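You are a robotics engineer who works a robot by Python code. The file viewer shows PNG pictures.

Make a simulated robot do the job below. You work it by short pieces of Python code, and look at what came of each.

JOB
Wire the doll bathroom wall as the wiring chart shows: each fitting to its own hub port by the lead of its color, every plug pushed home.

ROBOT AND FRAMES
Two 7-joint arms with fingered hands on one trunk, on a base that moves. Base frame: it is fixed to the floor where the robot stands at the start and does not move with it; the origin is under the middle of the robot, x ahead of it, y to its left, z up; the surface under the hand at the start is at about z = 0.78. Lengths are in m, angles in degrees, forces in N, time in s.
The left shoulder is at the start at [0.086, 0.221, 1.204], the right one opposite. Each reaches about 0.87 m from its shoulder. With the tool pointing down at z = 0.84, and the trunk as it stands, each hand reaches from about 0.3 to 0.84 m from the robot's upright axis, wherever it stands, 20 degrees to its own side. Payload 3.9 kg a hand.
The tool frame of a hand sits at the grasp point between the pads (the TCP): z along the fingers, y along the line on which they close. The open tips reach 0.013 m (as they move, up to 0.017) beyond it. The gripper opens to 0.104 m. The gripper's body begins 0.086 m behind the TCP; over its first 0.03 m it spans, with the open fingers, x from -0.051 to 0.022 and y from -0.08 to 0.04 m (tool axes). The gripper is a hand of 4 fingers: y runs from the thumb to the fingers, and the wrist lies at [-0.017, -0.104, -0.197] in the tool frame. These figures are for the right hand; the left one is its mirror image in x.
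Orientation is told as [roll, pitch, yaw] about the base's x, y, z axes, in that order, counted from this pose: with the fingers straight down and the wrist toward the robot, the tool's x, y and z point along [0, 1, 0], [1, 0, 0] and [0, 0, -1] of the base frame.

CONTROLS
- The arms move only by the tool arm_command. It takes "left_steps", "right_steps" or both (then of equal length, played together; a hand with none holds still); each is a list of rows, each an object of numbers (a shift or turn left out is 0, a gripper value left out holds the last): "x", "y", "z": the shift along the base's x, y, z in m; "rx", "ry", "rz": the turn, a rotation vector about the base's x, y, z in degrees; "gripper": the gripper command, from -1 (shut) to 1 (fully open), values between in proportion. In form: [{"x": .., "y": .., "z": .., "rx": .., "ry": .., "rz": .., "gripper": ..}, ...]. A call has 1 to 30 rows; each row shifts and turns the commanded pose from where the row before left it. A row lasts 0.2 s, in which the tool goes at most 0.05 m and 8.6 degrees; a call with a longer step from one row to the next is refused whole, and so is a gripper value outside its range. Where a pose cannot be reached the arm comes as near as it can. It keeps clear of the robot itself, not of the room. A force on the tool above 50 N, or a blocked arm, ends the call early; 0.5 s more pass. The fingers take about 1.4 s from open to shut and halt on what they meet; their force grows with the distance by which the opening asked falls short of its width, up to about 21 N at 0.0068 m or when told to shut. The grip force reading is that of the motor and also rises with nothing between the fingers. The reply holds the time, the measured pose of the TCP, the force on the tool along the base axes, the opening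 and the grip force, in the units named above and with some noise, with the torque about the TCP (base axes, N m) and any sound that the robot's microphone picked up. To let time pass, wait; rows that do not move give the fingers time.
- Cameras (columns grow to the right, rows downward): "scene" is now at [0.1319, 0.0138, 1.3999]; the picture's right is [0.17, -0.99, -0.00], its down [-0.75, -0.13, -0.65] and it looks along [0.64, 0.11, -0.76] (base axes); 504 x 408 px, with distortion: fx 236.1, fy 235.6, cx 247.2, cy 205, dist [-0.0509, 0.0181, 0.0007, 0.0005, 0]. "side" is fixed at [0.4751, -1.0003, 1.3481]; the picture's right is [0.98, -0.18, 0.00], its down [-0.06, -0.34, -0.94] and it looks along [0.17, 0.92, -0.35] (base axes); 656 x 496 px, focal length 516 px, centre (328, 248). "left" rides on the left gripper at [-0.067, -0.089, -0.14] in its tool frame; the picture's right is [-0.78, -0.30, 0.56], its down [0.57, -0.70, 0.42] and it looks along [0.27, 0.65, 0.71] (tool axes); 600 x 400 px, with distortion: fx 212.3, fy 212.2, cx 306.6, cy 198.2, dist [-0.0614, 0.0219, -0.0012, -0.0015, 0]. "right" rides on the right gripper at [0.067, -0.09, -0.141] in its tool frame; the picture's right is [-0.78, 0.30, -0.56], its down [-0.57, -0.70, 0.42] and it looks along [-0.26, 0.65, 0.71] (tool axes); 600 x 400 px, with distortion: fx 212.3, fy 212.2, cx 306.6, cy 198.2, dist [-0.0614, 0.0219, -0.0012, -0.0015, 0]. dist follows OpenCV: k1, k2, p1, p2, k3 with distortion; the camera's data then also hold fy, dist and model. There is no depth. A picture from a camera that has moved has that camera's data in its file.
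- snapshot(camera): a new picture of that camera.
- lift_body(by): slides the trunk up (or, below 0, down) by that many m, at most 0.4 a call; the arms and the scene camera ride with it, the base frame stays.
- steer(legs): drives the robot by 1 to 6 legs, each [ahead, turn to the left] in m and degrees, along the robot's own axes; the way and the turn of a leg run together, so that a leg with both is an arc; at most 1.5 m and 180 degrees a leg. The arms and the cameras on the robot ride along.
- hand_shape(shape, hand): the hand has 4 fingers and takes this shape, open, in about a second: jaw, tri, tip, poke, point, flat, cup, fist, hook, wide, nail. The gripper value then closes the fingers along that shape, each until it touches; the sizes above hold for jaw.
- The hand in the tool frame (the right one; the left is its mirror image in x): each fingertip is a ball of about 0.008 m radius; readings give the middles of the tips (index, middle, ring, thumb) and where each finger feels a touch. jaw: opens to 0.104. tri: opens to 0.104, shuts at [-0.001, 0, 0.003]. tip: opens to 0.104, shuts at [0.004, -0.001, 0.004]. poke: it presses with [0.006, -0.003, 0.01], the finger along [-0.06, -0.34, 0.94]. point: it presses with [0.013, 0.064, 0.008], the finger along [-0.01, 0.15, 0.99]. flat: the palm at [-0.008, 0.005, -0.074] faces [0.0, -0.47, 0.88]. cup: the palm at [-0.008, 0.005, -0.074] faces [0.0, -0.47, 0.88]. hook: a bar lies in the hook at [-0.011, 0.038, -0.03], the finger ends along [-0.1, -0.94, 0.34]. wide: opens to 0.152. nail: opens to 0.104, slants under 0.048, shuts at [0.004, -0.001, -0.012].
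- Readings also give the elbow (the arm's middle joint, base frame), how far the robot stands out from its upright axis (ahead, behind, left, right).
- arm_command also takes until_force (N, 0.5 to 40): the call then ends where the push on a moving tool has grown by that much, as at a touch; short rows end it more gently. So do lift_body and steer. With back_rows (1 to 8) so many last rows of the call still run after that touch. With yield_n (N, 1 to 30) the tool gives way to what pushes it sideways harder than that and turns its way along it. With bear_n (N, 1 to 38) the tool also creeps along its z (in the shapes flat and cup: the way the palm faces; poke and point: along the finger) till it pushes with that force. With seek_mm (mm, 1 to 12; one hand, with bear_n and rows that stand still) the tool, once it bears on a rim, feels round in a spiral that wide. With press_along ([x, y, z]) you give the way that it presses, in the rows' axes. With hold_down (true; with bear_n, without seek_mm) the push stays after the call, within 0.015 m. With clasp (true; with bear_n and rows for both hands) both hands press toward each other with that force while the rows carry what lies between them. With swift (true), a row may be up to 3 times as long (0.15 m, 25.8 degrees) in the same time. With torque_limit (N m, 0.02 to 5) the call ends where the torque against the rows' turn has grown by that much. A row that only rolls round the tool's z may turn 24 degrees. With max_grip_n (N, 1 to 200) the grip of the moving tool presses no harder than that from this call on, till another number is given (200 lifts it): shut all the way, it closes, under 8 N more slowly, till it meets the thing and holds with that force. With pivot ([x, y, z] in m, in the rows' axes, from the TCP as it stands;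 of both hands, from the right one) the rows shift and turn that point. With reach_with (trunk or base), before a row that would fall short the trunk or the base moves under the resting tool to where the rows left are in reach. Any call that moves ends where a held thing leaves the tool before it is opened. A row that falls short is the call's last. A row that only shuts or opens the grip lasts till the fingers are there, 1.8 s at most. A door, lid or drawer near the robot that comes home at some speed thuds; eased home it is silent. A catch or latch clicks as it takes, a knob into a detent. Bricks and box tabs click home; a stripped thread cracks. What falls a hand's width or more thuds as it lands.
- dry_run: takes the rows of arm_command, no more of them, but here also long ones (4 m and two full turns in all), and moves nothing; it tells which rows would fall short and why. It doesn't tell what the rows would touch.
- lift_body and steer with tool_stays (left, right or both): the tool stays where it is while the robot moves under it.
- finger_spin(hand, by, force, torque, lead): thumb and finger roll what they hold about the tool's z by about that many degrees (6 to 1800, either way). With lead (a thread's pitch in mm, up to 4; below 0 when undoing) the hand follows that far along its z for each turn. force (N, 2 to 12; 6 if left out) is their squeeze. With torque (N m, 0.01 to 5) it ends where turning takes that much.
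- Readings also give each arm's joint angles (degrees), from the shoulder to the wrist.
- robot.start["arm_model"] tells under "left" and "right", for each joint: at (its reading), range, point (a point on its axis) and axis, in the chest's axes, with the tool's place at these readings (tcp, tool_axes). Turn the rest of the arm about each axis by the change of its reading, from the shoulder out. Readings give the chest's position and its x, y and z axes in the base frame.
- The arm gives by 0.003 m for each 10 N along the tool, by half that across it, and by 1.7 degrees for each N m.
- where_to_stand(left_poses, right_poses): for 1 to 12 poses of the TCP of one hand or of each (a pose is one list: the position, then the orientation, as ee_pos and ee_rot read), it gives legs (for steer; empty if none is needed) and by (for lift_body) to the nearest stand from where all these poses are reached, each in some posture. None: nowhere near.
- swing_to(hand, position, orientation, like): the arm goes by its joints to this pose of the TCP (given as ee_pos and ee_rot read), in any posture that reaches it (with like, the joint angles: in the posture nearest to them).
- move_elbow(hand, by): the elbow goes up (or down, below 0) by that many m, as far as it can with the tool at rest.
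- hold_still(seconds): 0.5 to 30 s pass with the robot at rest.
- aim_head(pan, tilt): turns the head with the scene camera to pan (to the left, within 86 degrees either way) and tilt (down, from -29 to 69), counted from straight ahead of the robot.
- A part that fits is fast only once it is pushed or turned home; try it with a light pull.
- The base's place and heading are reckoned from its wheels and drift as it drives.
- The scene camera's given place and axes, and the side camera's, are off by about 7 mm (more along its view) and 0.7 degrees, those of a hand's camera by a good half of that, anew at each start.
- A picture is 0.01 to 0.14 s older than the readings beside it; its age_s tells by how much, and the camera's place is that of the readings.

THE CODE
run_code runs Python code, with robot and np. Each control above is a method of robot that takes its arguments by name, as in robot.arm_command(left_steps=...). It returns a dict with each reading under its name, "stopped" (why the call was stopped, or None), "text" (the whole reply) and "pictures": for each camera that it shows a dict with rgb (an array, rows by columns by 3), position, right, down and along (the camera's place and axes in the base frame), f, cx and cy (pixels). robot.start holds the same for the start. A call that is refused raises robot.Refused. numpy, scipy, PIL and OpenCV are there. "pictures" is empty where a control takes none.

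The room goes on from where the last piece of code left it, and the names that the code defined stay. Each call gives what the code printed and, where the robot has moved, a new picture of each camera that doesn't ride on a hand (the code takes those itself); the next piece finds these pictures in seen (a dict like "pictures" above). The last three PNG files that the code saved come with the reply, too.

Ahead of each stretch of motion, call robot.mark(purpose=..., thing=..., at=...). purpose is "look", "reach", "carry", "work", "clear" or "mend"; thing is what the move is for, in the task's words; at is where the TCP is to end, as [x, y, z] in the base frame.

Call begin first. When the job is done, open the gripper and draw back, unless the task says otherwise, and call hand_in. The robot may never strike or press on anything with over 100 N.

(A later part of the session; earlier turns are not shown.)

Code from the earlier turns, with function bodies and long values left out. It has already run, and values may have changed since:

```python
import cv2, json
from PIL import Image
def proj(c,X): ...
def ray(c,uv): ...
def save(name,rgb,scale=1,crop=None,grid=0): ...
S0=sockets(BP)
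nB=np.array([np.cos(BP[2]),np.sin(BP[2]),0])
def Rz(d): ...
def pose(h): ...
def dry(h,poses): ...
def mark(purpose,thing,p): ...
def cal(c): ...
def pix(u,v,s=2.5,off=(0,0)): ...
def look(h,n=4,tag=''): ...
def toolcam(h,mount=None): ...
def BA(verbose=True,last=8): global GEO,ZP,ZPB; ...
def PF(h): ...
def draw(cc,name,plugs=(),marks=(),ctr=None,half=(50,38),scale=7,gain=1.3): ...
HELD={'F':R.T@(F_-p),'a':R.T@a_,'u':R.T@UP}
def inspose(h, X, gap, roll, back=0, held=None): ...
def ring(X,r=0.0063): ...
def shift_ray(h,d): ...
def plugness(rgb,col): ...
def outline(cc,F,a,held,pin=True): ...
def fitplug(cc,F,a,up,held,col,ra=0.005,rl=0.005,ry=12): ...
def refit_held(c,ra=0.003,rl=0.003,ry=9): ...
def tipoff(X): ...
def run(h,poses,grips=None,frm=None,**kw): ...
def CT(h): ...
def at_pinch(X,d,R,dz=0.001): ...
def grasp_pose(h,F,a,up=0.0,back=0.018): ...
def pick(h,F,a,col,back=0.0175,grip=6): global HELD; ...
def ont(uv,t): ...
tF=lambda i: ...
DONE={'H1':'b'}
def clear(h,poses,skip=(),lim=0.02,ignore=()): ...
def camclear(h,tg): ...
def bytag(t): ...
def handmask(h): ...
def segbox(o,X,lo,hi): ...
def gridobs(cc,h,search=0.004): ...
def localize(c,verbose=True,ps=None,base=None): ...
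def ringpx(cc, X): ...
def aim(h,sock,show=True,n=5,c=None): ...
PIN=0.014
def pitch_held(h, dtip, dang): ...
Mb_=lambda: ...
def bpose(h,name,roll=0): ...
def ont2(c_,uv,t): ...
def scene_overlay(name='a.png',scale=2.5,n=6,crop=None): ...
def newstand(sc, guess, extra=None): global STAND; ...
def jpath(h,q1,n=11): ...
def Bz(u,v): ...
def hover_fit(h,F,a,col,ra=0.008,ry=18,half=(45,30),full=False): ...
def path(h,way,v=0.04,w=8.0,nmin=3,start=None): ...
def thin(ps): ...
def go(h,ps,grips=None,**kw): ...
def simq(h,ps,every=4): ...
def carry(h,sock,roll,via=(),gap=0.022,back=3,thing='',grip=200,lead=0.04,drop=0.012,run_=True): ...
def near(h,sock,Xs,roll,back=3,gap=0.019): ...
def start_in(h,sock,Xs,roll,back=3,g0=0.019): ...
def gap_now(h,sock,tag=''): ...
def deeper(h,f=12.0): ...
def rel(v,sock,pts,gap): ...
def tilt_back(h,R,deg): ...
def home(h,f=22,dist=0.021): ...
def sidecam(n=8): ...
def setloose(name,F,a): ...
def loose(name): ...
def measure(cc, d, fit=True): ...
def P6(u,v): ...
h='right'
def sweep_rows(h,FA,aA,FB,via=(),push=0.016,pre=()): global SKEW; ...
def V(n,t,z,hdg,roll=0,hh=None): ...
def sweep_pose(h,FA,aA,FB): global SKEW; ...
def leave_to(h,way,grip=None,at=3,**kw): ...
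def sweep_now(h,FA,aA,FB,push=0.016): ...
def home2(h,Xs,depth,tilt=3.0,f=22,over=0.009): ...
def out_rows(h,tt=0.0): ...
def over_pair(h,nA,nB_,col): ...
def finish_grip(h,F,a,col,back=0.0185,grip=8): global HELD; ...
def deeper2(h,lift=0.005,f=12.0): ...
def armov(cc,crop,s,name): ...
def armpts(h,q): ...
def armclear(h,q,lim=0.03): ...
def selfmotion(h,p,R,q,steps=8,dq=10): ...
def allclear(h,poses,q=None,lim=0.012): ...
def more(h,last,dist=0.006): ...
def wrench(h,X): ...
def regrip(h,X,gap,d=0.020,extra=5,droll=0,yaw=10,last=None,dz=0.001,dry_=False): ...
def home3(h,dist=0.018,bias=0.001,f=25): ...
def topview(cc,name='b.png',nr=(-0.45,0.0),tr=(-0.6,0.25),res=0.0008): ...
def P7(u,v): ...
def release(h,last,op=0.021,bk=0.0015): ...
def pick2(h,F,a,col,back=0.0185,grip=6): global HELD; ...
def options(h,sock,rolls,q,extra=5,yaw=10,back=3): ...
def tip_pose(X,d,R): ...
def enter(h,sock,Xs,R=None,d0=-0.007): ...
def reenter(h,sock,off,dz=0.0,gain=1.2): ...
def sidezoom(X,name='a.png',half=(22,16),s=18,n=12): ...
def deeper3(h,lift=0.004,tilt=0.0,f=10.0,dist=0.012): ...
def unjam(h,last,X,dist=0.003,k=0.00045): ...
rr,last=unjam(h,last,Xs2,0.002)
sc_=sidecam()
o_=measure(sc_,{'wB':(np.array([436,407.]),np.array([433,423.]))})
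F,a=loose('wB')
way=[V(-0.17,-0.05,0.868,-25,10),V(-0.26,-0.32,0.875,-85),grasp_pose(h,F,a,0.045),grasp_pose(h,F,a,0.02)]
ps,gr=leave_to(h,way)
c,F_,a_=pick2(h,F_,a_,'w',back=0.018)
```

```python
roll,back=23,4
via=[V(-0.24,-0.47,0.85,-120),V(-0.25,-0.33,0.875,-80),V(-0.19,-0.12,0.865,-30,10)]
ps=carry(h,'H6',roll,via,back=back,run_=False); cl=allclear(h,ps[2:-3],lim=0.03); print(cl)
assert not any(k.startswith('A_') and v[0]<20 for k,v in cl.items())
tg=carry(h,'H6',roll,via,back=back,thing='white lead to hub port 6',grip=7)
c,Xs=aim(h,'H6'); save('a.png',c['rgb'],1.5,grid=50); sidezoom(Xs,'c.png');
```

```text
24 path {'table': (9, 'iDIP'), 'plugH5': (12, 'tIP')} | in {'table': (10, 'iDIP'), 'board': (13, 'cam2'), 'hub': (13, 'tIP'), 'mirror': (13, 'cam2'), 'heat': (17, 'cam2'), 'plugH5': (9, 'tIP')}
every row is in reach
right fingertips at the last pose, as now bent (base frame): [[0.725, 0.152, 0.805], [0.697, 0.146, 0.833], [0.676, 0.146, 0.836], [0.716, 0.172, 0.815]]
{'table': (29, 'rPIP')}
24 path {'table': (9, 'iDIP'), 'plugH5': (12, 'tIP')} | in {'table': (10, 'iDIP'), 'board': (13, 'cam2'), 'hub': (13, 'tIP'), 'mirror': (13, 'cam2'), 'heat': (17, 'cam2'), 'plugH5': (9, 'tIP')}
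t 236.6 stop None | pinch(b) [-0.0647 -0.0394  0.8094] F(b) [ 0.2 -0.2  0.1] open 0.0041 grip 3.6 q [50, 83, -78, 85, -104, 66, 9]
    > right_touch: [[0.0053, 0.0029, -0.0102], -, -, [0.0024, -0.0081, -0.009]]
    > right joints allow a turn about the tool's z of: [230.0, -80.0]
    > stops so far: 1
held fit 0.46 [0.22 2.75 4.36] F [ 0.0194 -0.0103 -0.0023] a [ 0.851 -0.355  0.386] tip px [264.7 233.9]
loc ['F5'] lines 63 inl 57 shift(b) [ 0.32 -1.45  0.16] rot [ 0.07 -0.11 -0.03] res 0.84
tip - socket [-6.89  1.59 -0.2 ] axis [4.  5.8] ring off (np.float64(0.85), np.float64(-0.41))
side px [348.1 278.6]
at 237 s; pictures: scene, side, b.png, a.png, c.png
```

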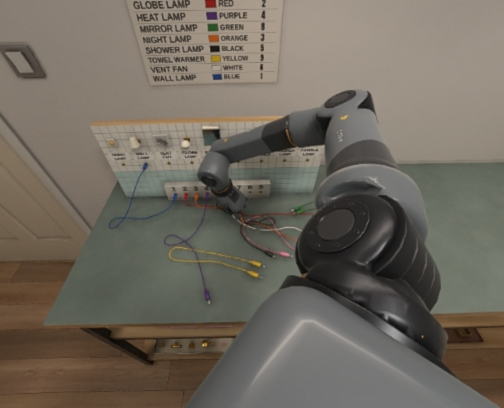

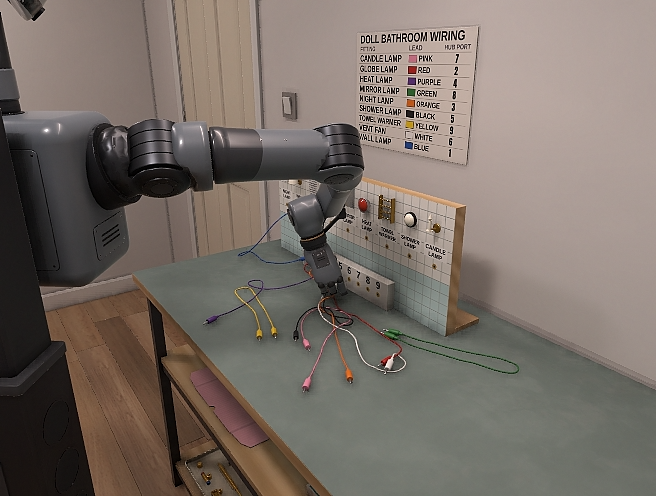

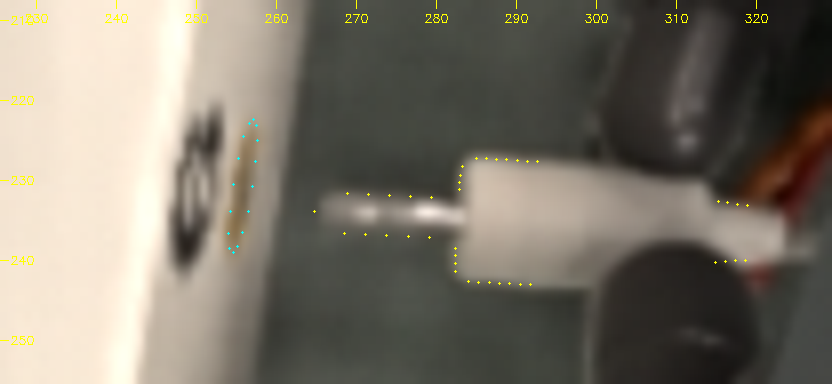

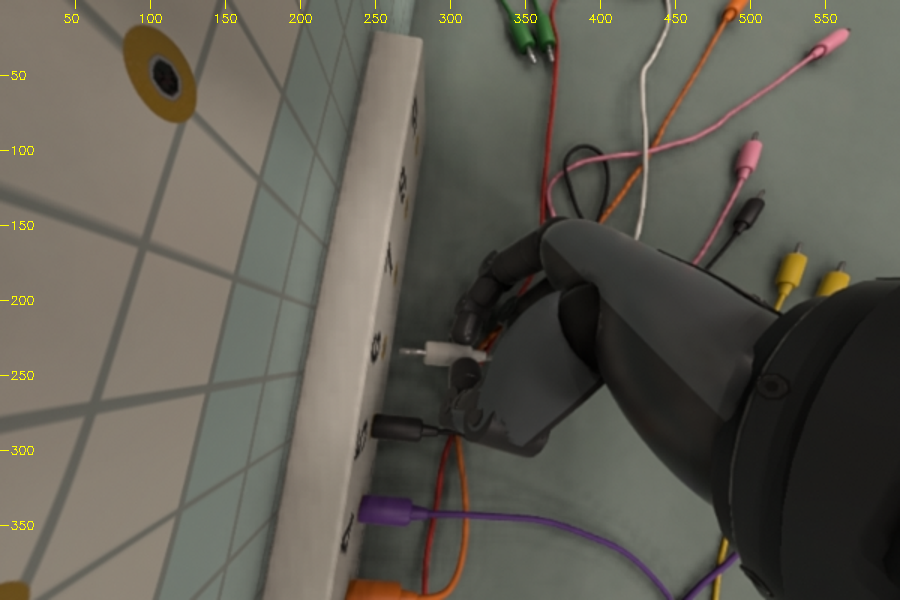

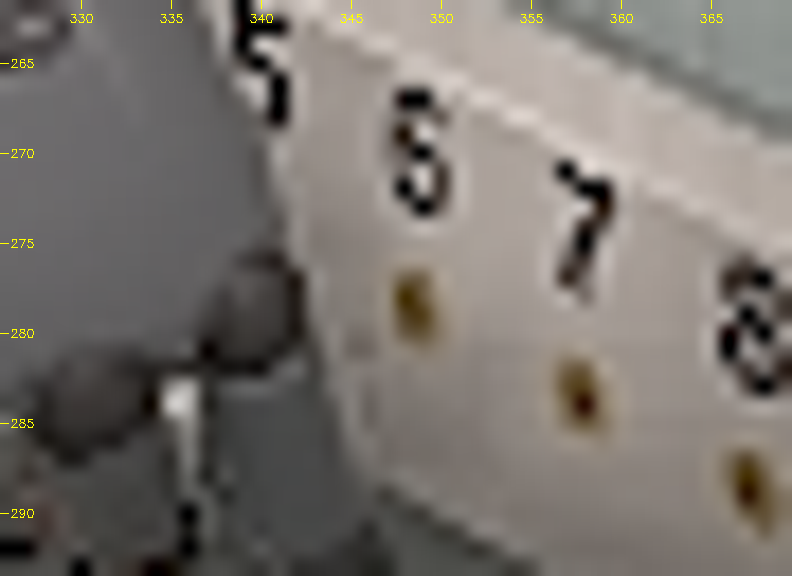

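```python
BG=sc_['rgb'].astype(float)
def sidediff(X,tip,name='c.png',half=(14,10),s=28,n=16):
    s_=sidecam(n); u,v=proj(s_,X)[0]; crop=(int(u)-half[0],int(v)-half[1],int(u)+half[0],int(v)+half[1])
    r_=(s_['rgb']+4)/(BG+4); r_=r_/np.median(r_[crop[1]:crop[3],int(u):crop[2]].reshape(-1,3),axis=0)
    a=save(None,128+(r_-1)*350,s,crop,5); b=save(None,(np.clip(s_['rgb']/255,0,1)**0.7*255),s,crop,5)
    px=lambda Y: tuple(int(w) for w in (proj(s_,Y)[0]+SOFF-crop[:2]+.5)*s)
    for im in (a,b):
        cv2.circle(im,px(X),4,(0,255,255),-1); cv2.circle(im,px(tip[0]),4,(255,255,0),-1); cv2.line(im,px(tip[0]),px(tip[0]-tip[1]*PIN),(255,255,0),1)
    Image.fromarray(np.vstack([a,b])).save(name)
SOFF=np.array([0.35,0.1])
def tipnow(h): p,R=pose(h); return p+R@(HELD['F']+HELD['a']*PIN),R@HELD['a']
sidediff(Xs,tipnow(h))
```

```text
at 237 s; pictures: c.png
```

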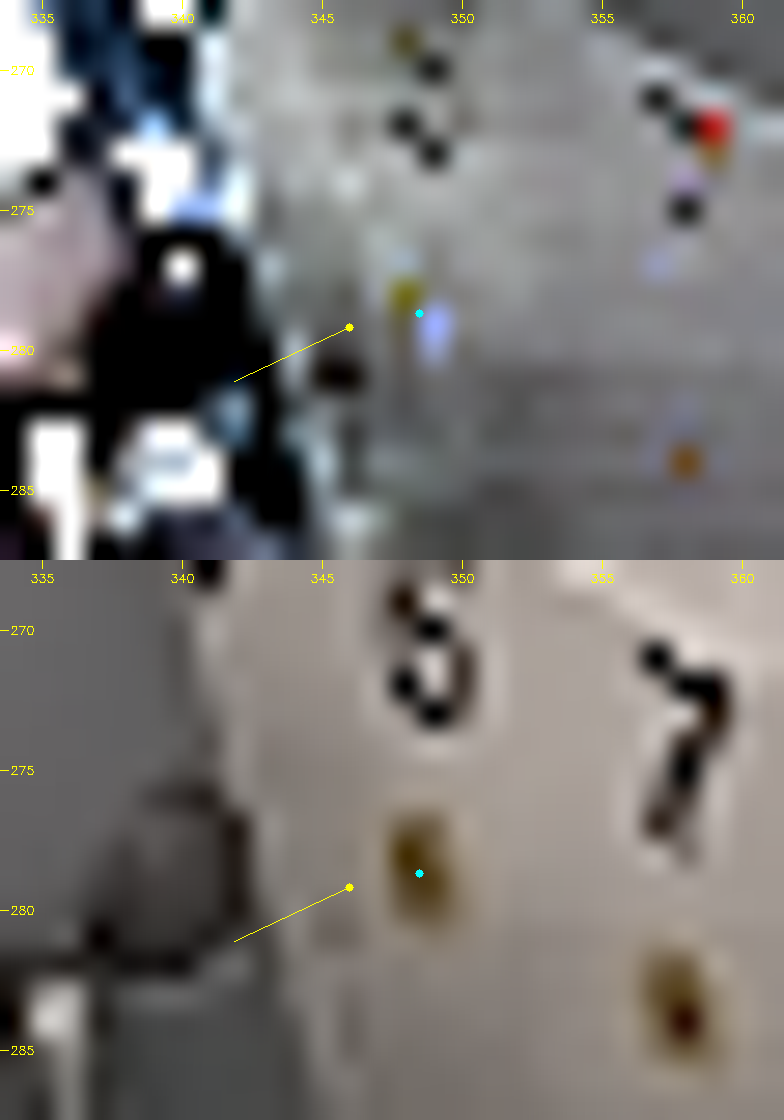

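```python
pitch_held(h,0.0013,0)
mark('work','white plug into hub port 6',inspose(h,Xs,0,roll,back)[0])
Rn=Rz(-3)@pose(h)[1]; print(allclear(h,[tip_pose(Xs,0.008,Rn)]))
off,Xs=enter(h,'H6',Xs,Rn); sidediff(Xs,tipnow(h))
```

```text
{'table': (8, 'iDIP'), 'plugH5': (9, 'tIP')}
t 239.1 stop stopped in row 7 (right hand): the force on the tool changed by as much as was asked; the commanded pose now lies on the row's line, as far along as the tool got | pinch(b) [-0.0537 -0.039   0.8106] F(b) [-1.1  0.9  0.3] open 0.0041 grip 6.4 q [51, 81, -78, 82, -103, 68, 9]
    > right_touch: [[0.0048, 0.0038, -0.008], -, -, [0.0032, -0.0082, -0.0076]]
    > right joints allow a turn about the tool's z of: [230.0, -80.0]
    > stops so far: 1
    > stopped in row 7 (right hand): the force on the tool changed by as much as was asked; the commanded pose now lies on the row's line, as far along as the tool got
held fit 0.46 [-1.33  0.   -0.17] F [ 0.018  -0.0093 -0.0017] a [ 0.852 -0.352  0.387] tip px [266.5 233.9]
by picture [3.17 0.6  0.4 ] axis [0.9 5.8]
at 239 s; pictures: scene, side, b.png, c.png
```

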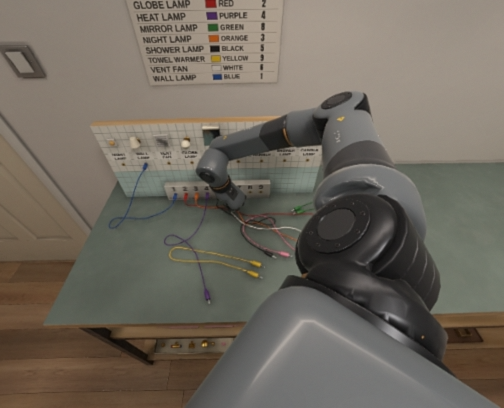

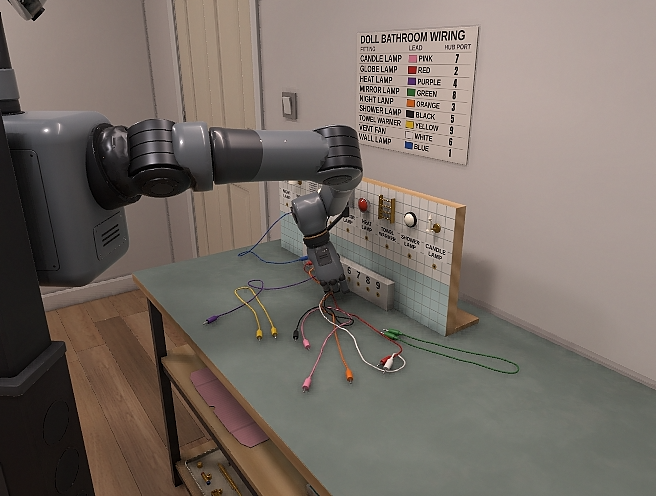

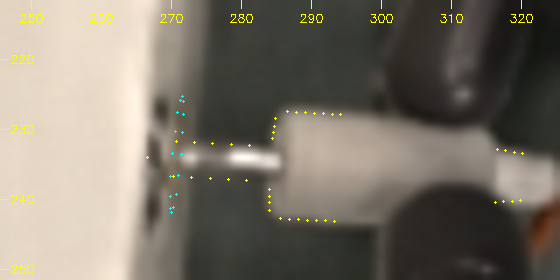

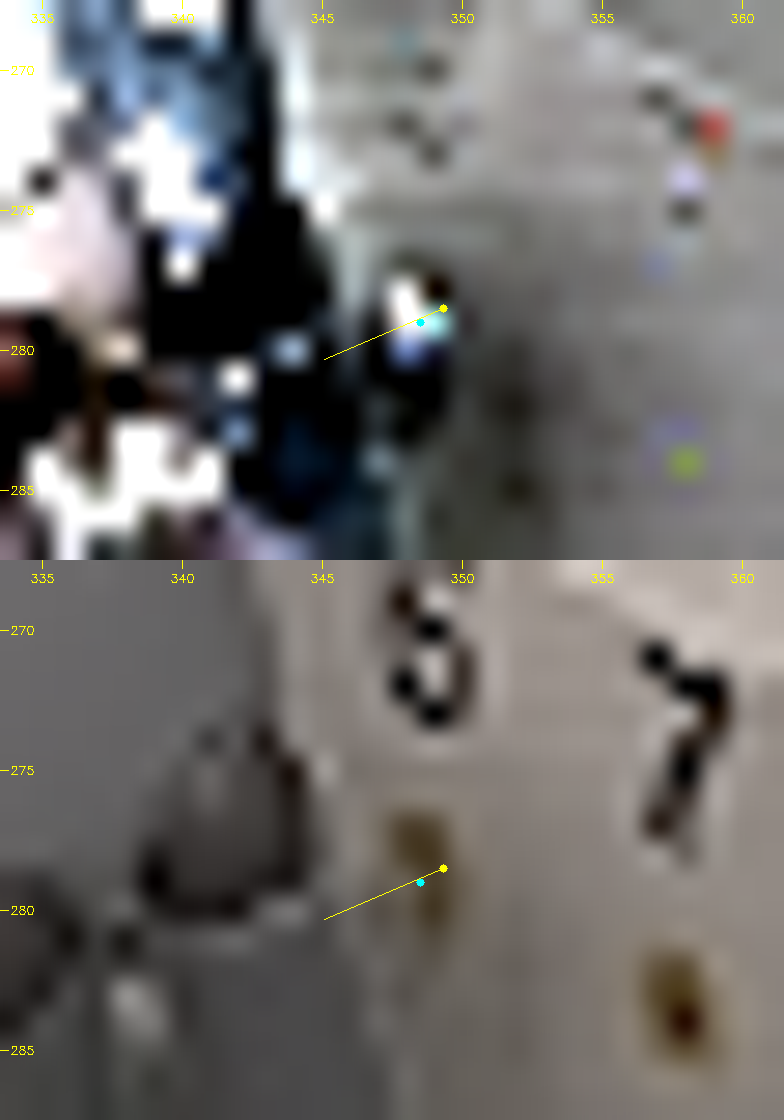

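```python
def snapped(rr): return 'snap' in rr['text'] or 'click' in rr['text']
def drive(h,Xs,depth,lift=0.0045,yaw=6,tilt=2,first=0.0085,steps=(0.004,0.003,0.003),dmin=0.0135):
    s_=1 if h=='right' else -1
    p,R=pose(h); u=R@HELD['u']; u=u-nB*(u@nB); u/=np.linalg.norm(u); l=np.cross(u,nB)
    a=R@HELD['a']; lat=l*(a@l)*0.028; pc=p+R@CT(h); dist=(0.0075-depth)+first; ps=[]
    for d,s in ((0.1,0.4),(0.3,0.8),(0.53,1),(0.77,1),(1,1)):
        R2=Rz(-s_*yaw*d)@tilt_back(h,R,tilt*d); ps.append((pc+nB*d*dist+(u*lift+lat)*s-R2@CT(h),R2))
    print(allclear(h,[at_pinch(Xs,dmin,ps[-1][1],lift*0.9)]))
    rr=run(h,ps,max_grip_n=200,until_force=25); last=None if rr['stopped'] else ps[-1]; done=snapped(rr); wrench(h,Xs+nB*0.004)
    for st in steps:
        p,R=pose(h); dp=-(p+R@CT(h)-Xs)@nB
        if done or last is None or dp<dmin+0.002: break
        rr,last=unjam(h,last,Xs,st); done=snapped(rr); wrench(h,Xs+nB*0.004)
    return done,last
done,last=drive(h,Xs,off[0]*1e-3)
g,Xs2,im=gap_now(h,'H6'); Image.fromarray(im).save('b.png')
```

```text
{'table': (11, 'rPIP'), 'board': (9, 'cam2'), 'hub': (-2, 'tIP'), 'mirror': (10, 'cam2'), 'plugH5': (11, 'thb')}
t 240.4 stop None | pinch(b) [-0.0463 -0.0383  0.814 ] F(b) [-9.7  0.1 -1.6] open 0.0012 grip 21.6 q [52, 80, -77, 79, -104, 70, 14]
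    > right_touch: [[0.0054, 0.0031, -0.0079], -, -, [-0.0001, -0.0065, -0.0086]]
    > right joints allow a turn about the tool's z of: [230.0, -90.0]
    > stops so far: 1
F(b) [-9.7  0.1 -1.6] M about pin [ 0.021  0.026 -0.011] index [-24.8 -10.4  -0.8] thumb [-29.9   8.7   6.9]
shift mm [0.  0.2 0.5]
t 241.2 stop None | pinch(b) [-0.0429 -0.0393  0.8158] F(b) [-11.3  -0.4  -1.2] open 0.0013 grip 20.8 q [52, 79, -77, 78, -103, 70, 14]
    > right_touch: [[0.0051, 0.0033, -0.0079], -, -, [-0.0021, -0.0054, -0.0086]]
    > right joints allow a turn about the tool's z of: [230.0, -90.0]
    > stops so far: 1
F(b) [-11.3  -0.4  -1.2] M about pin [ 0.01   0.037 -0.049] index [-21.5 -11.5   1. ] thumb [-26.7   7.7   8.4]
shift mm [0.  0.9 0.7]
t 242.2 stop None | pinch(b) [-0.0391 -0.0378  0.8163] F(b) [-9.5 -0.8 -2.8] open 0.0009 grip 21.4 q [52, 79, -77, 77, -103, 70, 13]
    > right_touch: [[0.0048, 0.0033, -0.0074], -, -, [-0.0007, -0.0047, -0.0086]]
    > right joints allow a turn about the tool's z of: [230.0, -90.0]
    > heard: snap
    > stops so far: 1
F(b) [-9.5 -0.8 -2.8] M about pin [ 0.005  0.008 -0.031] index [-17.7 -10.    1.5] thumb [-23.1  10.3   9.1]
gap mm 1.0 fit 0.35 [4.  0.2 2.6]
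at 242 s; pictures: scene, side, b.png
```

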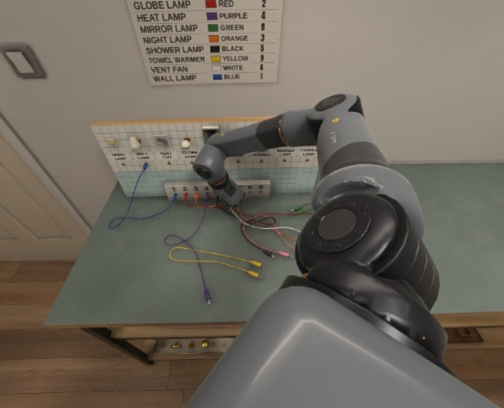

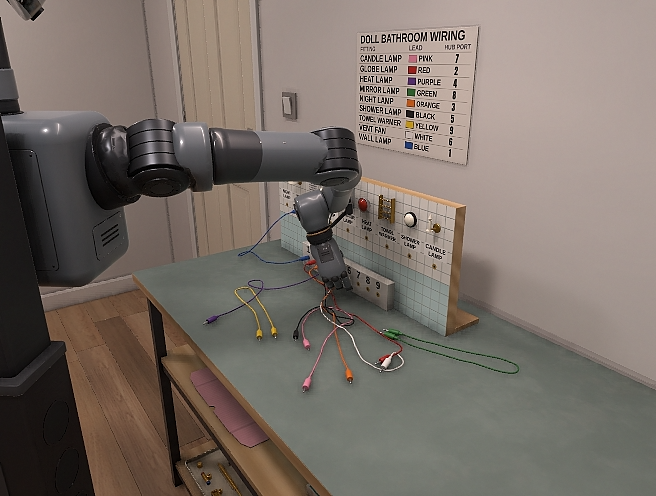

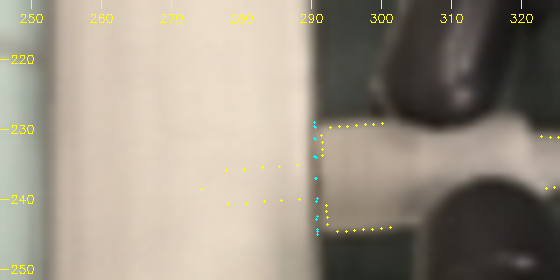

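```python
DONE['H6']='w'
sc_=sidecam(); topview(sc_,'a.png'); save('b.png',sc_['rgb']*1.15,7,(275,290,435,410),10)
```

```text
at 242 s; pictures: a.png, b.png
```

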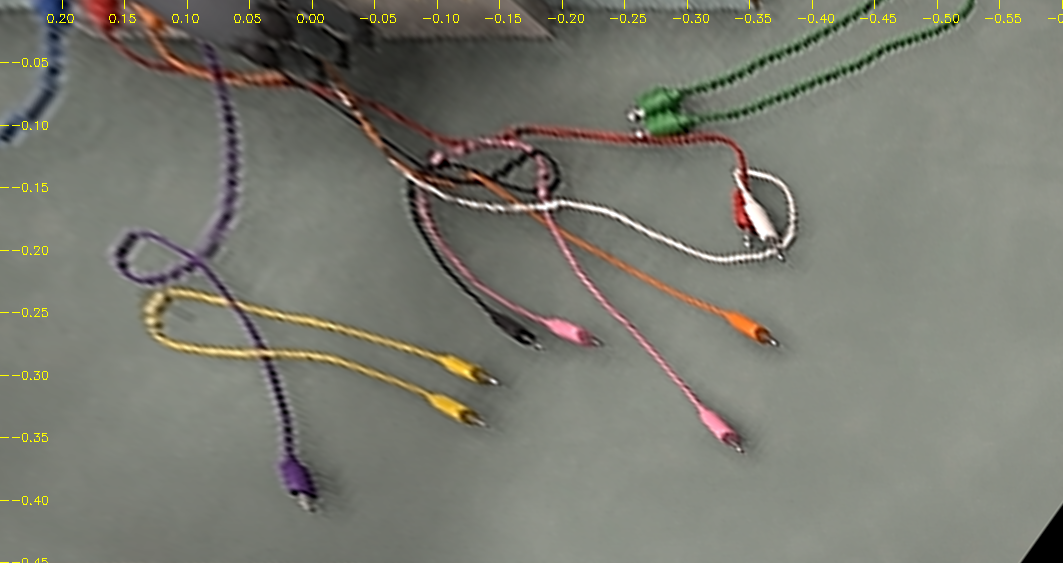

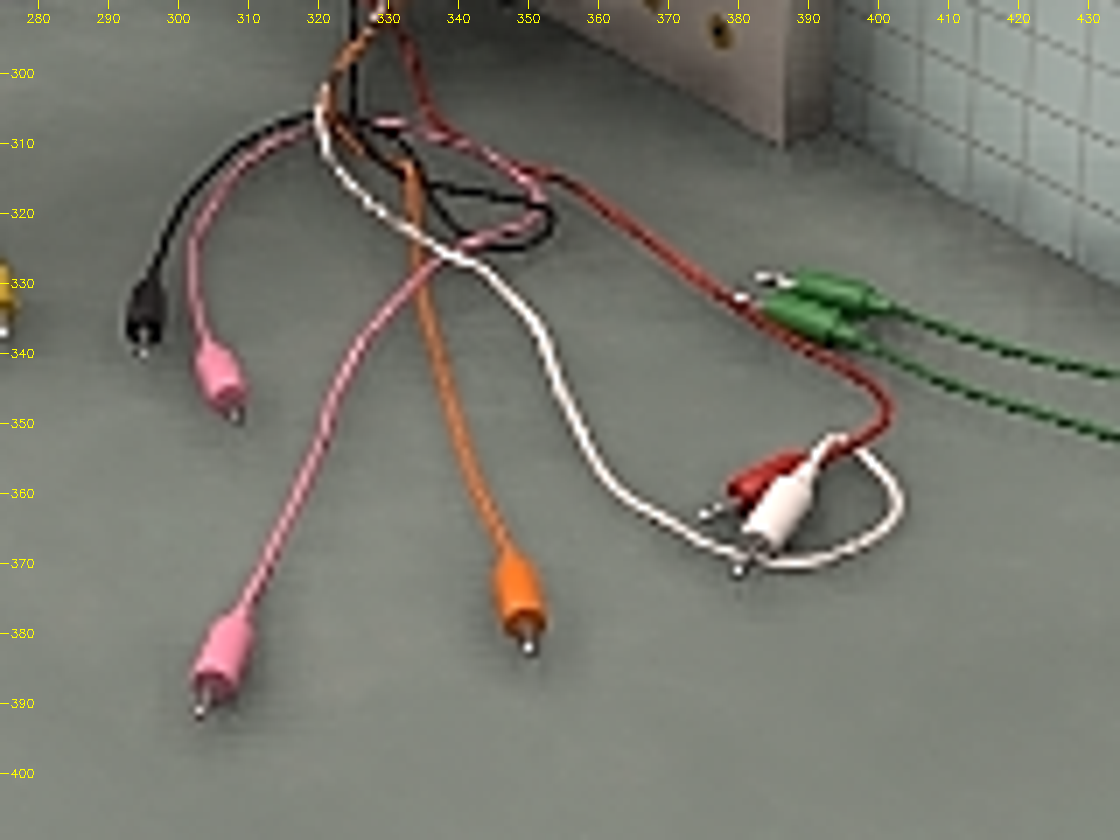

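```python
def P7(u,v): return pix(u,v,7,(275,290))
o_=measure(sc_,{'pB':(P7(235,620),P7(199,714)),'oB':(P7(513,560),P7(530,650))})
F,a=loose('pB')
way=[V(-0.17,-0.09,0.87,-28,10),V(-0.28,-0.24,0.875,-95),grasp_pose(h,F,a,0.045),grasp_pose(h,F,a,0.02)]
ps,gr=leave_to(h,way); print(len(ps),allclear(h,ps[3:],lim=0.03))
mark('clear','white lead, hub port 6',ps[3][0]); release(h,last)
ps,gr=leave_to(h,way)
mark('reach','pink lead',grasp_pose(h,F,a)[0])
go(h,ps,gr)
c,F_,a_=hover_fit(h,F,a,'p',full=True)
```

```text
pB [-0.35  -0.334] -136 0.28 [ 1.9  1.3 -0.3]
oB [-0.268 -0.36 ] -119 0.27 [ 3.  -0.   1.8]
23 {'table': (20, 'rPIP')}
t 243.6 stop None | pinch(b) [-0.0417 -0.038   0.8178] F(b) [-0.2  0.2  0.9] open 0.0219 grip 0.0 q [52, 79, -77, 78, -104, 70, 14]
    > right joints allow a turn about the tool's z of: [230.0, -90.0]
    > stops so far: 1
t 248.7 stop None | pinch(b) [-0.3363 -0.3219  0.8088] F(b) [-0.6  0.2 -0.5] open 0.022 grip 0.0 q [28, 119, -110, 110, -17, 46, 50]
    > right joints allow a turn about the tool's z of: [70.0, -360.0]
    > stops so far: 1
plug fit 0.22 [ 0.5 -0.8  2.8] face(b) [-0.3507 -0.3341  0.786 ] heading(b) -133.4
at 249 s; pictures: scene, side, b.png, a.png
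```

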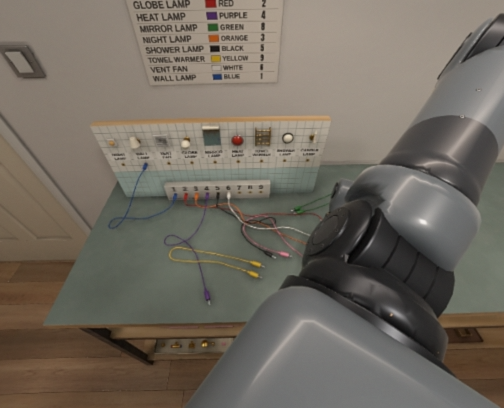

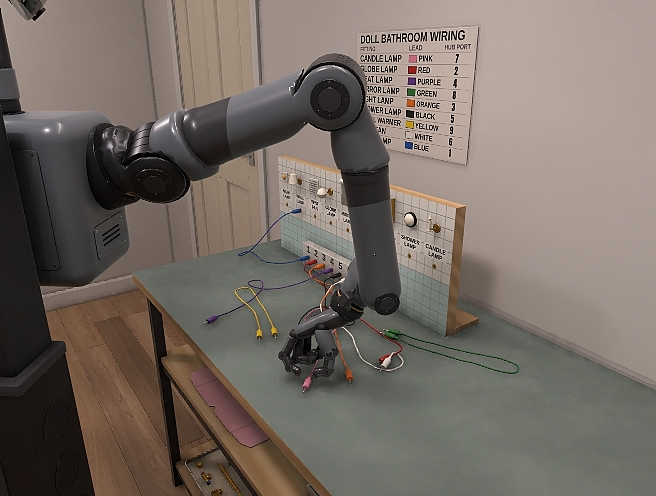

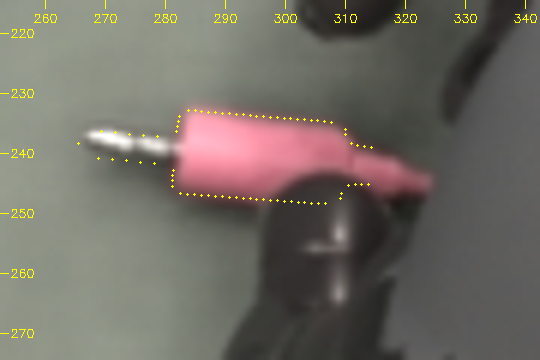

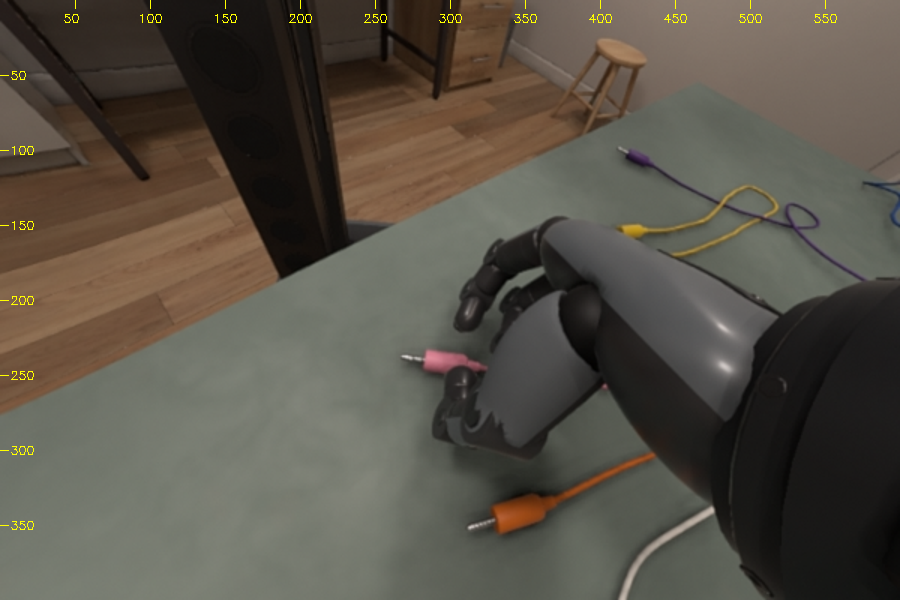

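```python
c,F_,a_=pick2(h,F_,a_,'p',back=0.018)
pitch_held(h,0.0023,0)
def options(h,sock,rolls,q,yaw=7,back=4,tilt=2):
    s=1 if h=='right' else -1
    for roll in rolls:
        t0=inspose(h,S0[sock],0.008,roll,back); R2=Rz(-s*yaw)@tilt_back(h,t0[1],tilt)
        print(roll,allclear(h,[inspose(h,S0[sock],0.022,roll,back),t0],q),'\n    push',allclear(h,[at_pinch(S0[sock],d,R2,0.004) for d in (0.022,0.014)],q))
options(h,'H7',(14,18,22,26,30),np.array([50,83,-78,85,-104,66,9.]))
```

```text
down z 0.789 [[0.0039, 0.0212, -0.0051], None, None, None]
t 251.4 stop None | pinch(b) [-0.3368 -0.3203  0.7886] F(b) [-0.7 -0.3  0.5] open 0.0084 grip 6.2 q [27, 115, -111, 108, -18, 44, 47]
    > right_touch: [[0.0045, 0.0047, -0.0103], -, -, [0.0006, -0.0077, -0.0088]]
    > right joints allow a turn about the tool's z of: [50.0, -350.0]
    > stops so far: 1
held fit 0.25 [ 0.26 -0.52 -3.5 ] F [ 0.0189 -0.0068 -0.0016] a [ 0.899 -0.212  0.384] tip px [267.1 228.3]
14 {'plugH6': (5, 'tIP')} 
    push {'board': (10, 'cam2'), 'hub': (1, 'tIP'), 'heat': (9, 'cam2'), 'plugH6': (6, 'tIP')}
18 {'table': (12, 'rPIP'), 'heat': (6, 'cam2'), 'plugH6': (7, 'tIP')} 
    push {'board': (11, 'cam2'), 'hub': (1, 'tIP'), 'heat': (-1, 'cam2'), 'plugH6': (9, 'tIP'), 'A_heat': (9, 'disc')}
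22 {'table': (10, 'rPIP'), 'heat': (1, 'cam2'), 'plugH6': (10, 'tIP')} 
    push {'table': (11, 'rPIP'), 'hub': (1, 'tIP'), 'heat': (-6, 'cam2'), 'plugH6': (11, 'tIP'), 'A_heat': (6, 'disc')}
26 {'table': (8, 'iDIP'), 'heat': (1, 'cam2')} 
    push {'table': (9, 'rPIP'), 'hub': (1, 'tIP'), 'heat': (-6, 'cam2'), 'A_heat': (5, 'disc')}
30 {'table': (6, 'iDIP'), 'heat': (6, 'cam2')} 
    push {'table': (8, 'rPIP'), 'hub': (1, 'tIP'), 'heat': (1, 'cam2'), 'A_heat': (9, 'disc')}
at 251 s; pictures: scene, side, b.png
```

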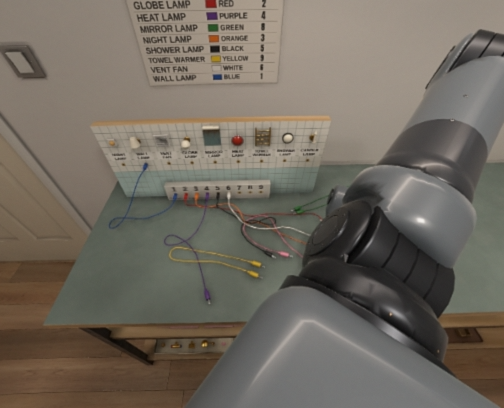

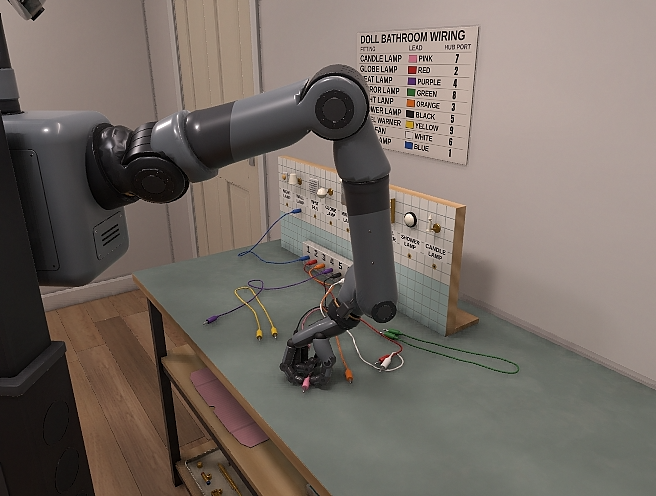

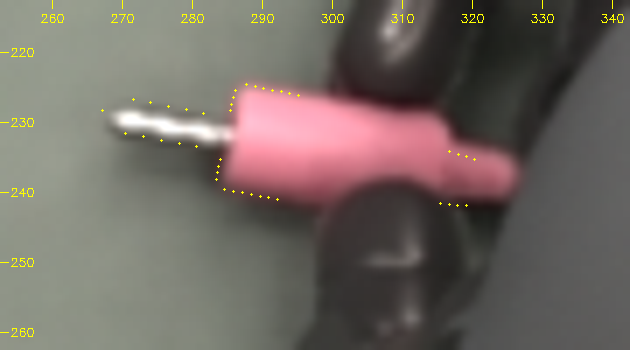

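```python
def held_manual(c,tip_px,root_px,rear_px):
    cc=cal(c); p,R=c['tool']; F=p+R@HELD['F']; u=R@HELD['u']; o=cc['position']
    def hit(px):
        d=ray(cc,np.array(px,float)); d=np.ravel(d); return o+d*((F-o)@u)/(d@u)
    T,F2,B=hit(tip_px),hit(root_px),hit(rear_px); a=(T-B)/np.linalg.norm(T-B); F3=T+a*((F2-T)@a)
    HELD['F']=R.T@(F3-p); HELD['a']=R.T@a; print('manual F',HELD['F'].round(4),'a',HELD['a'].round(3)); return F3,a
F_,a_=held_manual(c,(268.2,229.4),(285.3,231.8),(316,235.8)); draw(cal(c),'c.png',[(F_,a_,True)],ctr=(298,238),half=(45,25),scale=7)
roll,back=14,4
options(h,'H7',(12,14),np.array([50,83,-78,85,-104,66,9.]),tilt=3)
via=[V(-0.32,-0.29,0.85,-112),V(-0.23,-0.16,0.865,-50,6)]
ps=carry(h,'H7',roll,via,back=back,run_=False); cl=allclear(h,ps[2:-3],lim=0.03); print(cl)
assert not any(k.startswith('A_') and v[0]<20 for k,v in cl.items())
tg=carry(h,'H7',roll,via,back=back,thing='pink lead to hub port 7',grip=7)
c,Xs=aim(h,'H7'); sidediff(Xs,tipnow(h),'a.png')
```

```text
manual F [ 0.0187 -0.0067 -0.0018] a [ 0.881 -0.274  0.385]
12 {'plugH6': (4, 'tIP')} 
    push {'board': (7, 'cam2'), 'hub': (-1, 'tIP'), 'mirror': (11, 'cam2'), 'plugH6': (5, 'tIP')}
14 {'heat': (11, 'cam2'), 'plugH6': (5, 'tIP')} 
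    push {'board': (8, 'cam2'), 'hub': (-1, 'tIP'), 'heat': (7, 'cam2'), 'plugH6': (7, 'tIP')}
22 path {'table': (15, 'rPIP'), 'heat': (20, 'cam2'), 'plugH6': (7, 'tIP')} | in {'table': (15, 'rPIP'), 'board': (12, 'cam2'), 'hub': (12, 'tIP'), 'mirror': (18, 'cam2'), 'heat': (10, 'cam2'), 'plugH6': (5, 'tIP')}
every row is in reach
right fingertips at the last pose, as now bent (base frame): [[0.742, 0.117, 0.81], [0.711, 0.114, 0.838], [0.691, 0.115, 0.838], [0.732, 0.138, 0.817]]
{}
22 path {'table': (15, 'rPIP'), 'heat': (20, 'cam2'), 'plugH6': (7, 'tIP')} | in {'table': (15, 'rPIP'), 'board': (12, 'cam2'), 'hub': (12, 'tIP'), 'mirror': (18, 'cam2'), 'heat': (10, 'cam2'), 'plugH6': (5, 'tIP')}
t 256.3 stop None | pinch(b) [-0.0648 -0.0764  0.8132] F(b) [-1.1  0.  -1.2] open 0.0045 grip 3.1 q [50, 84, -78, 86, -107, 74, 7]
    > right_touch: [[0.0049, 0.0017, -0.0106], -, -, [0.0016, -0.0085, -0.0097]]
    > right joints allow a turn about the tool's z of: [240.0, -80.0]
    > stops so far: 1
held fit 0.22 [-0.63  1.89  4.  ] F [ 0.0175 -0.0083 -0.0021] a [ 0.858 -0.34   0.384] tip px [267.7 232.8]
loc [] lines 76 inl 71 shift(b) [ 1.66 -1.79 -0.67] rot [0.14 0.06 0.  ] res 
tip - socket [-8.07  1.16  0.4 ] axis [4.4 5. ] ring off (np.float64(0.35), np.float64(-0.8))
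at 256 s; pictures: scene, side, c.png, b.png, a.png
```

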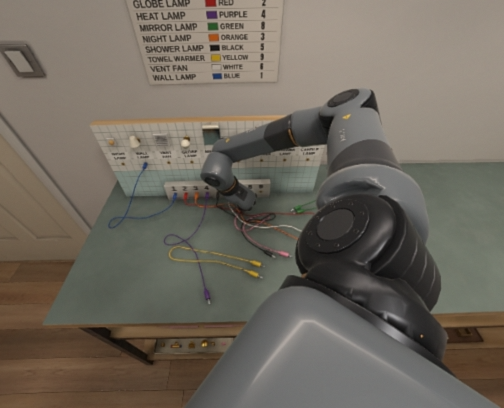

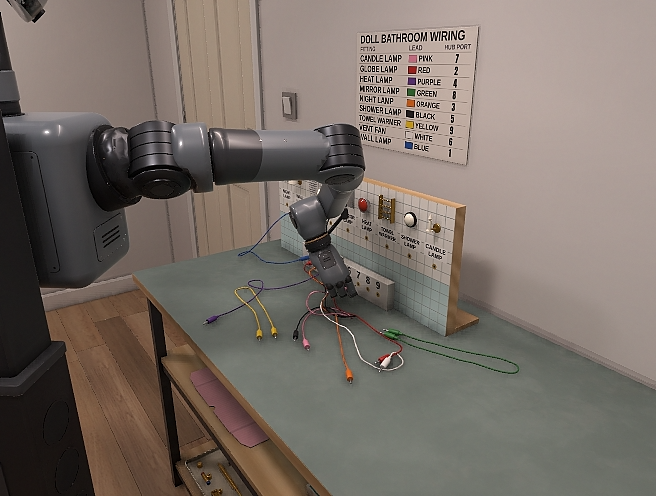

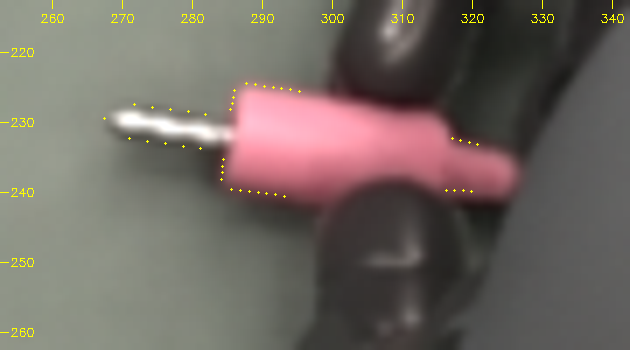

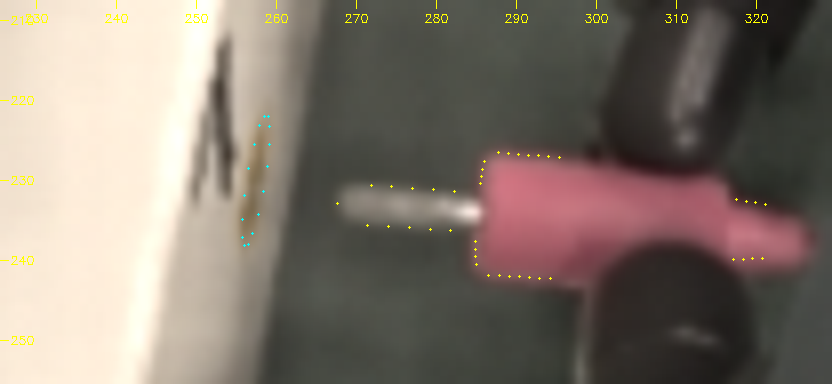

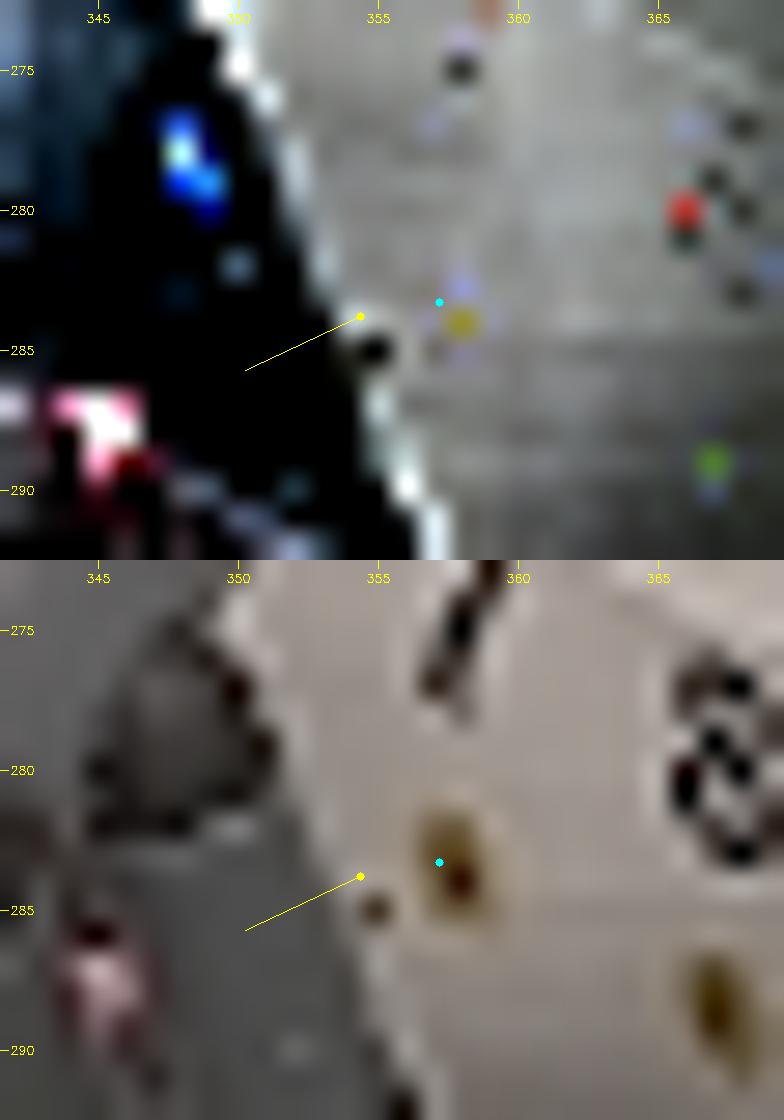

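```python
mark('work','pink plug into hub port 7',inspose(h,Xs,0,roll,back)[0])
Rn=Rz(-3.5)@pose(h)[1]; print(allclear(h,[tip_pose(Xs,0.008,Rn)]))
off,Xs=enter(h,'H7',Xs,Rn)
if off[0]>1.5:
    done,last=drive(h,Xs,off[0]*1e-3,tilt=3)
    g,Xs2,im=gap_now(h,'H7'); Image.fromarray(im).save('a.png')
else: sidediff(Xs,tipnow(h),'a.png')
```

```text
{'board': (12, 'cam2'), 'hub': (11, 'tIP'), 'heat': (10, 'cam2'), 'plugH6': (4, 'tIP')}
t 258.3 stop None | pinch(b) [-0.0498 -0.0765  0.8128] F(b) [-2.2  0.2 -0.1] open 0.004 grip 3.2 q [50, 82, -77, 81, -106, 76, 7]
    > right_touch: [[0.004, 0.0021, -0.007], -, -, [0.0023, -0.0084, -0.0072]]
    > right joints allow a turn about the tool's z of: [240.0, -90.0]
    > stops so far: 1
held fit 0.2 [-5.52 -0.14 -4.56] F [ 0.0128 -0.0063 -0.0042] a [ 0.884 -0.265  0.385] tip px [275.1 231.8]
by picture [ 0.14 -0.22 -0.18] axis [-3.1  4. ]
at 258 s; pictures: scene, side, b.png, a.png
```

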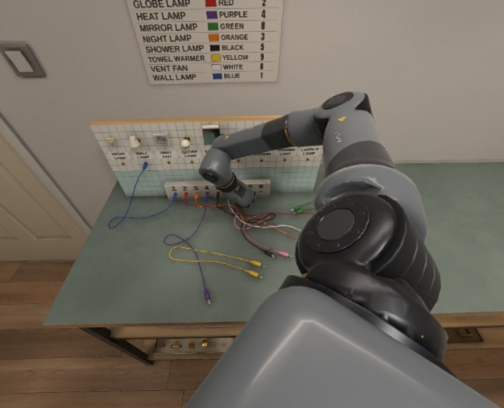

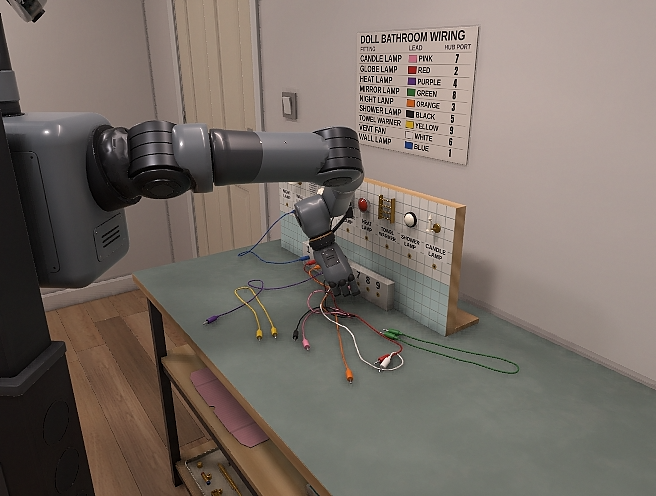

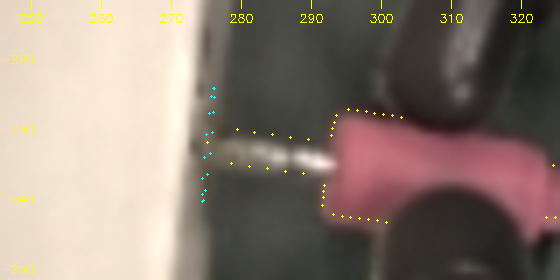

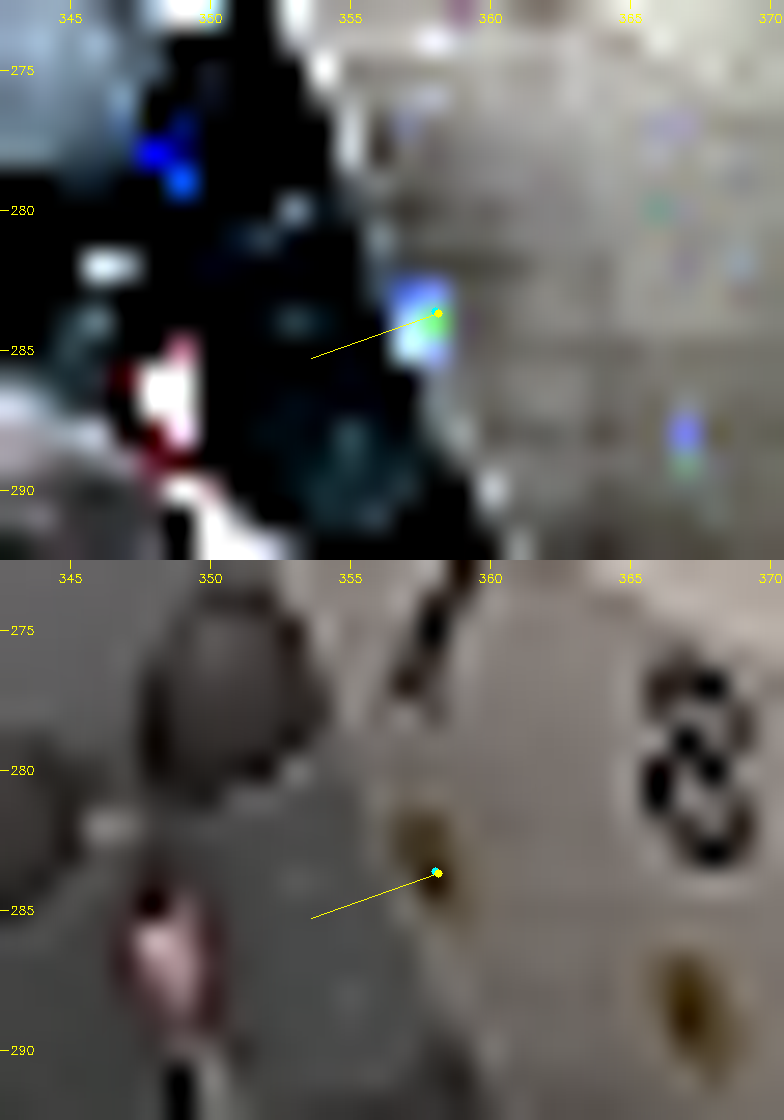

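```python
p,R=pose(h); u=R@HELD['u']; u=u-nB*(u@nB); u/=np.linalg.norm(u); l=np.cross(u,nB); pc=p+R@CT(h)
ps=[]
for d,s in ((0,0.3),(0.001,0.6),(0.0025,0.9),(0.004,1),(0.006,1),(0.008,1)):
    R2=tilt_back(h,R,1.5*s); ps.append((pc+nB*d+(u*0.0045-l*0.001)*s-R2@CT(h),R2))
print(allclear(h,[ps[-1]]))
rr=run(h,ps,until_force=6,max_grip_n=200); last=None if rr['stopped'] else ps[-1]; wrench(h,Xs+nB*0.002)
c=look(h,3,tag='H7 in'); F_,a_=refit_held(c); c['obs']={}; m_,c2=localize(c,False); Xs2=m_(S0['H7']); off=(F_+a_*PIN-Xs2)@Mb_().T*1e3; print(off.round(1))
draw(cal(c),'b.png',[(F_,a_,True)],[ring(Xs2)],ctr=(290,232),half=(40,20),scale=7,gain=1.5);
```

```text
{'board': (10, 'cam2'), 'hub': (4, 'tIP'), 'heat': (5, 'cam2'), 'plugH6': (9, 'tIP')}
t 260.0 stop None | pinch(b) [-0.0421 -0.0776  0.8166] F(b) [-2.6  1.6 -0.5] open 0.0019 grip 19.5 q [50, 82, -77, 81, -107, 75, 7]
    > right_touch: [[0.0028, 0.0023, -0.0037], -, -, [0.0017, -0.0074, -0.0051]]
    > right joints allow a turn about the tool's z of: [240.0, -80.0]
    > stops so far: 1
F(b) [-2.6  1.6 -0.5] M about pin [-0.006  0.019  0.021] index [-18.6 -11.6   1.2] thumb [-23.2  10.1   8. ]
held fit 0.2 [-1.01  1.13  3.94] F [ 0.0116 -0.0071 -0.0046] a [ 0.862 -0.33   0.384] tip px [276.  234.5]
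[ 7.  -0.   4.8]
at 260 s; pictures: scene, side, b.png
```

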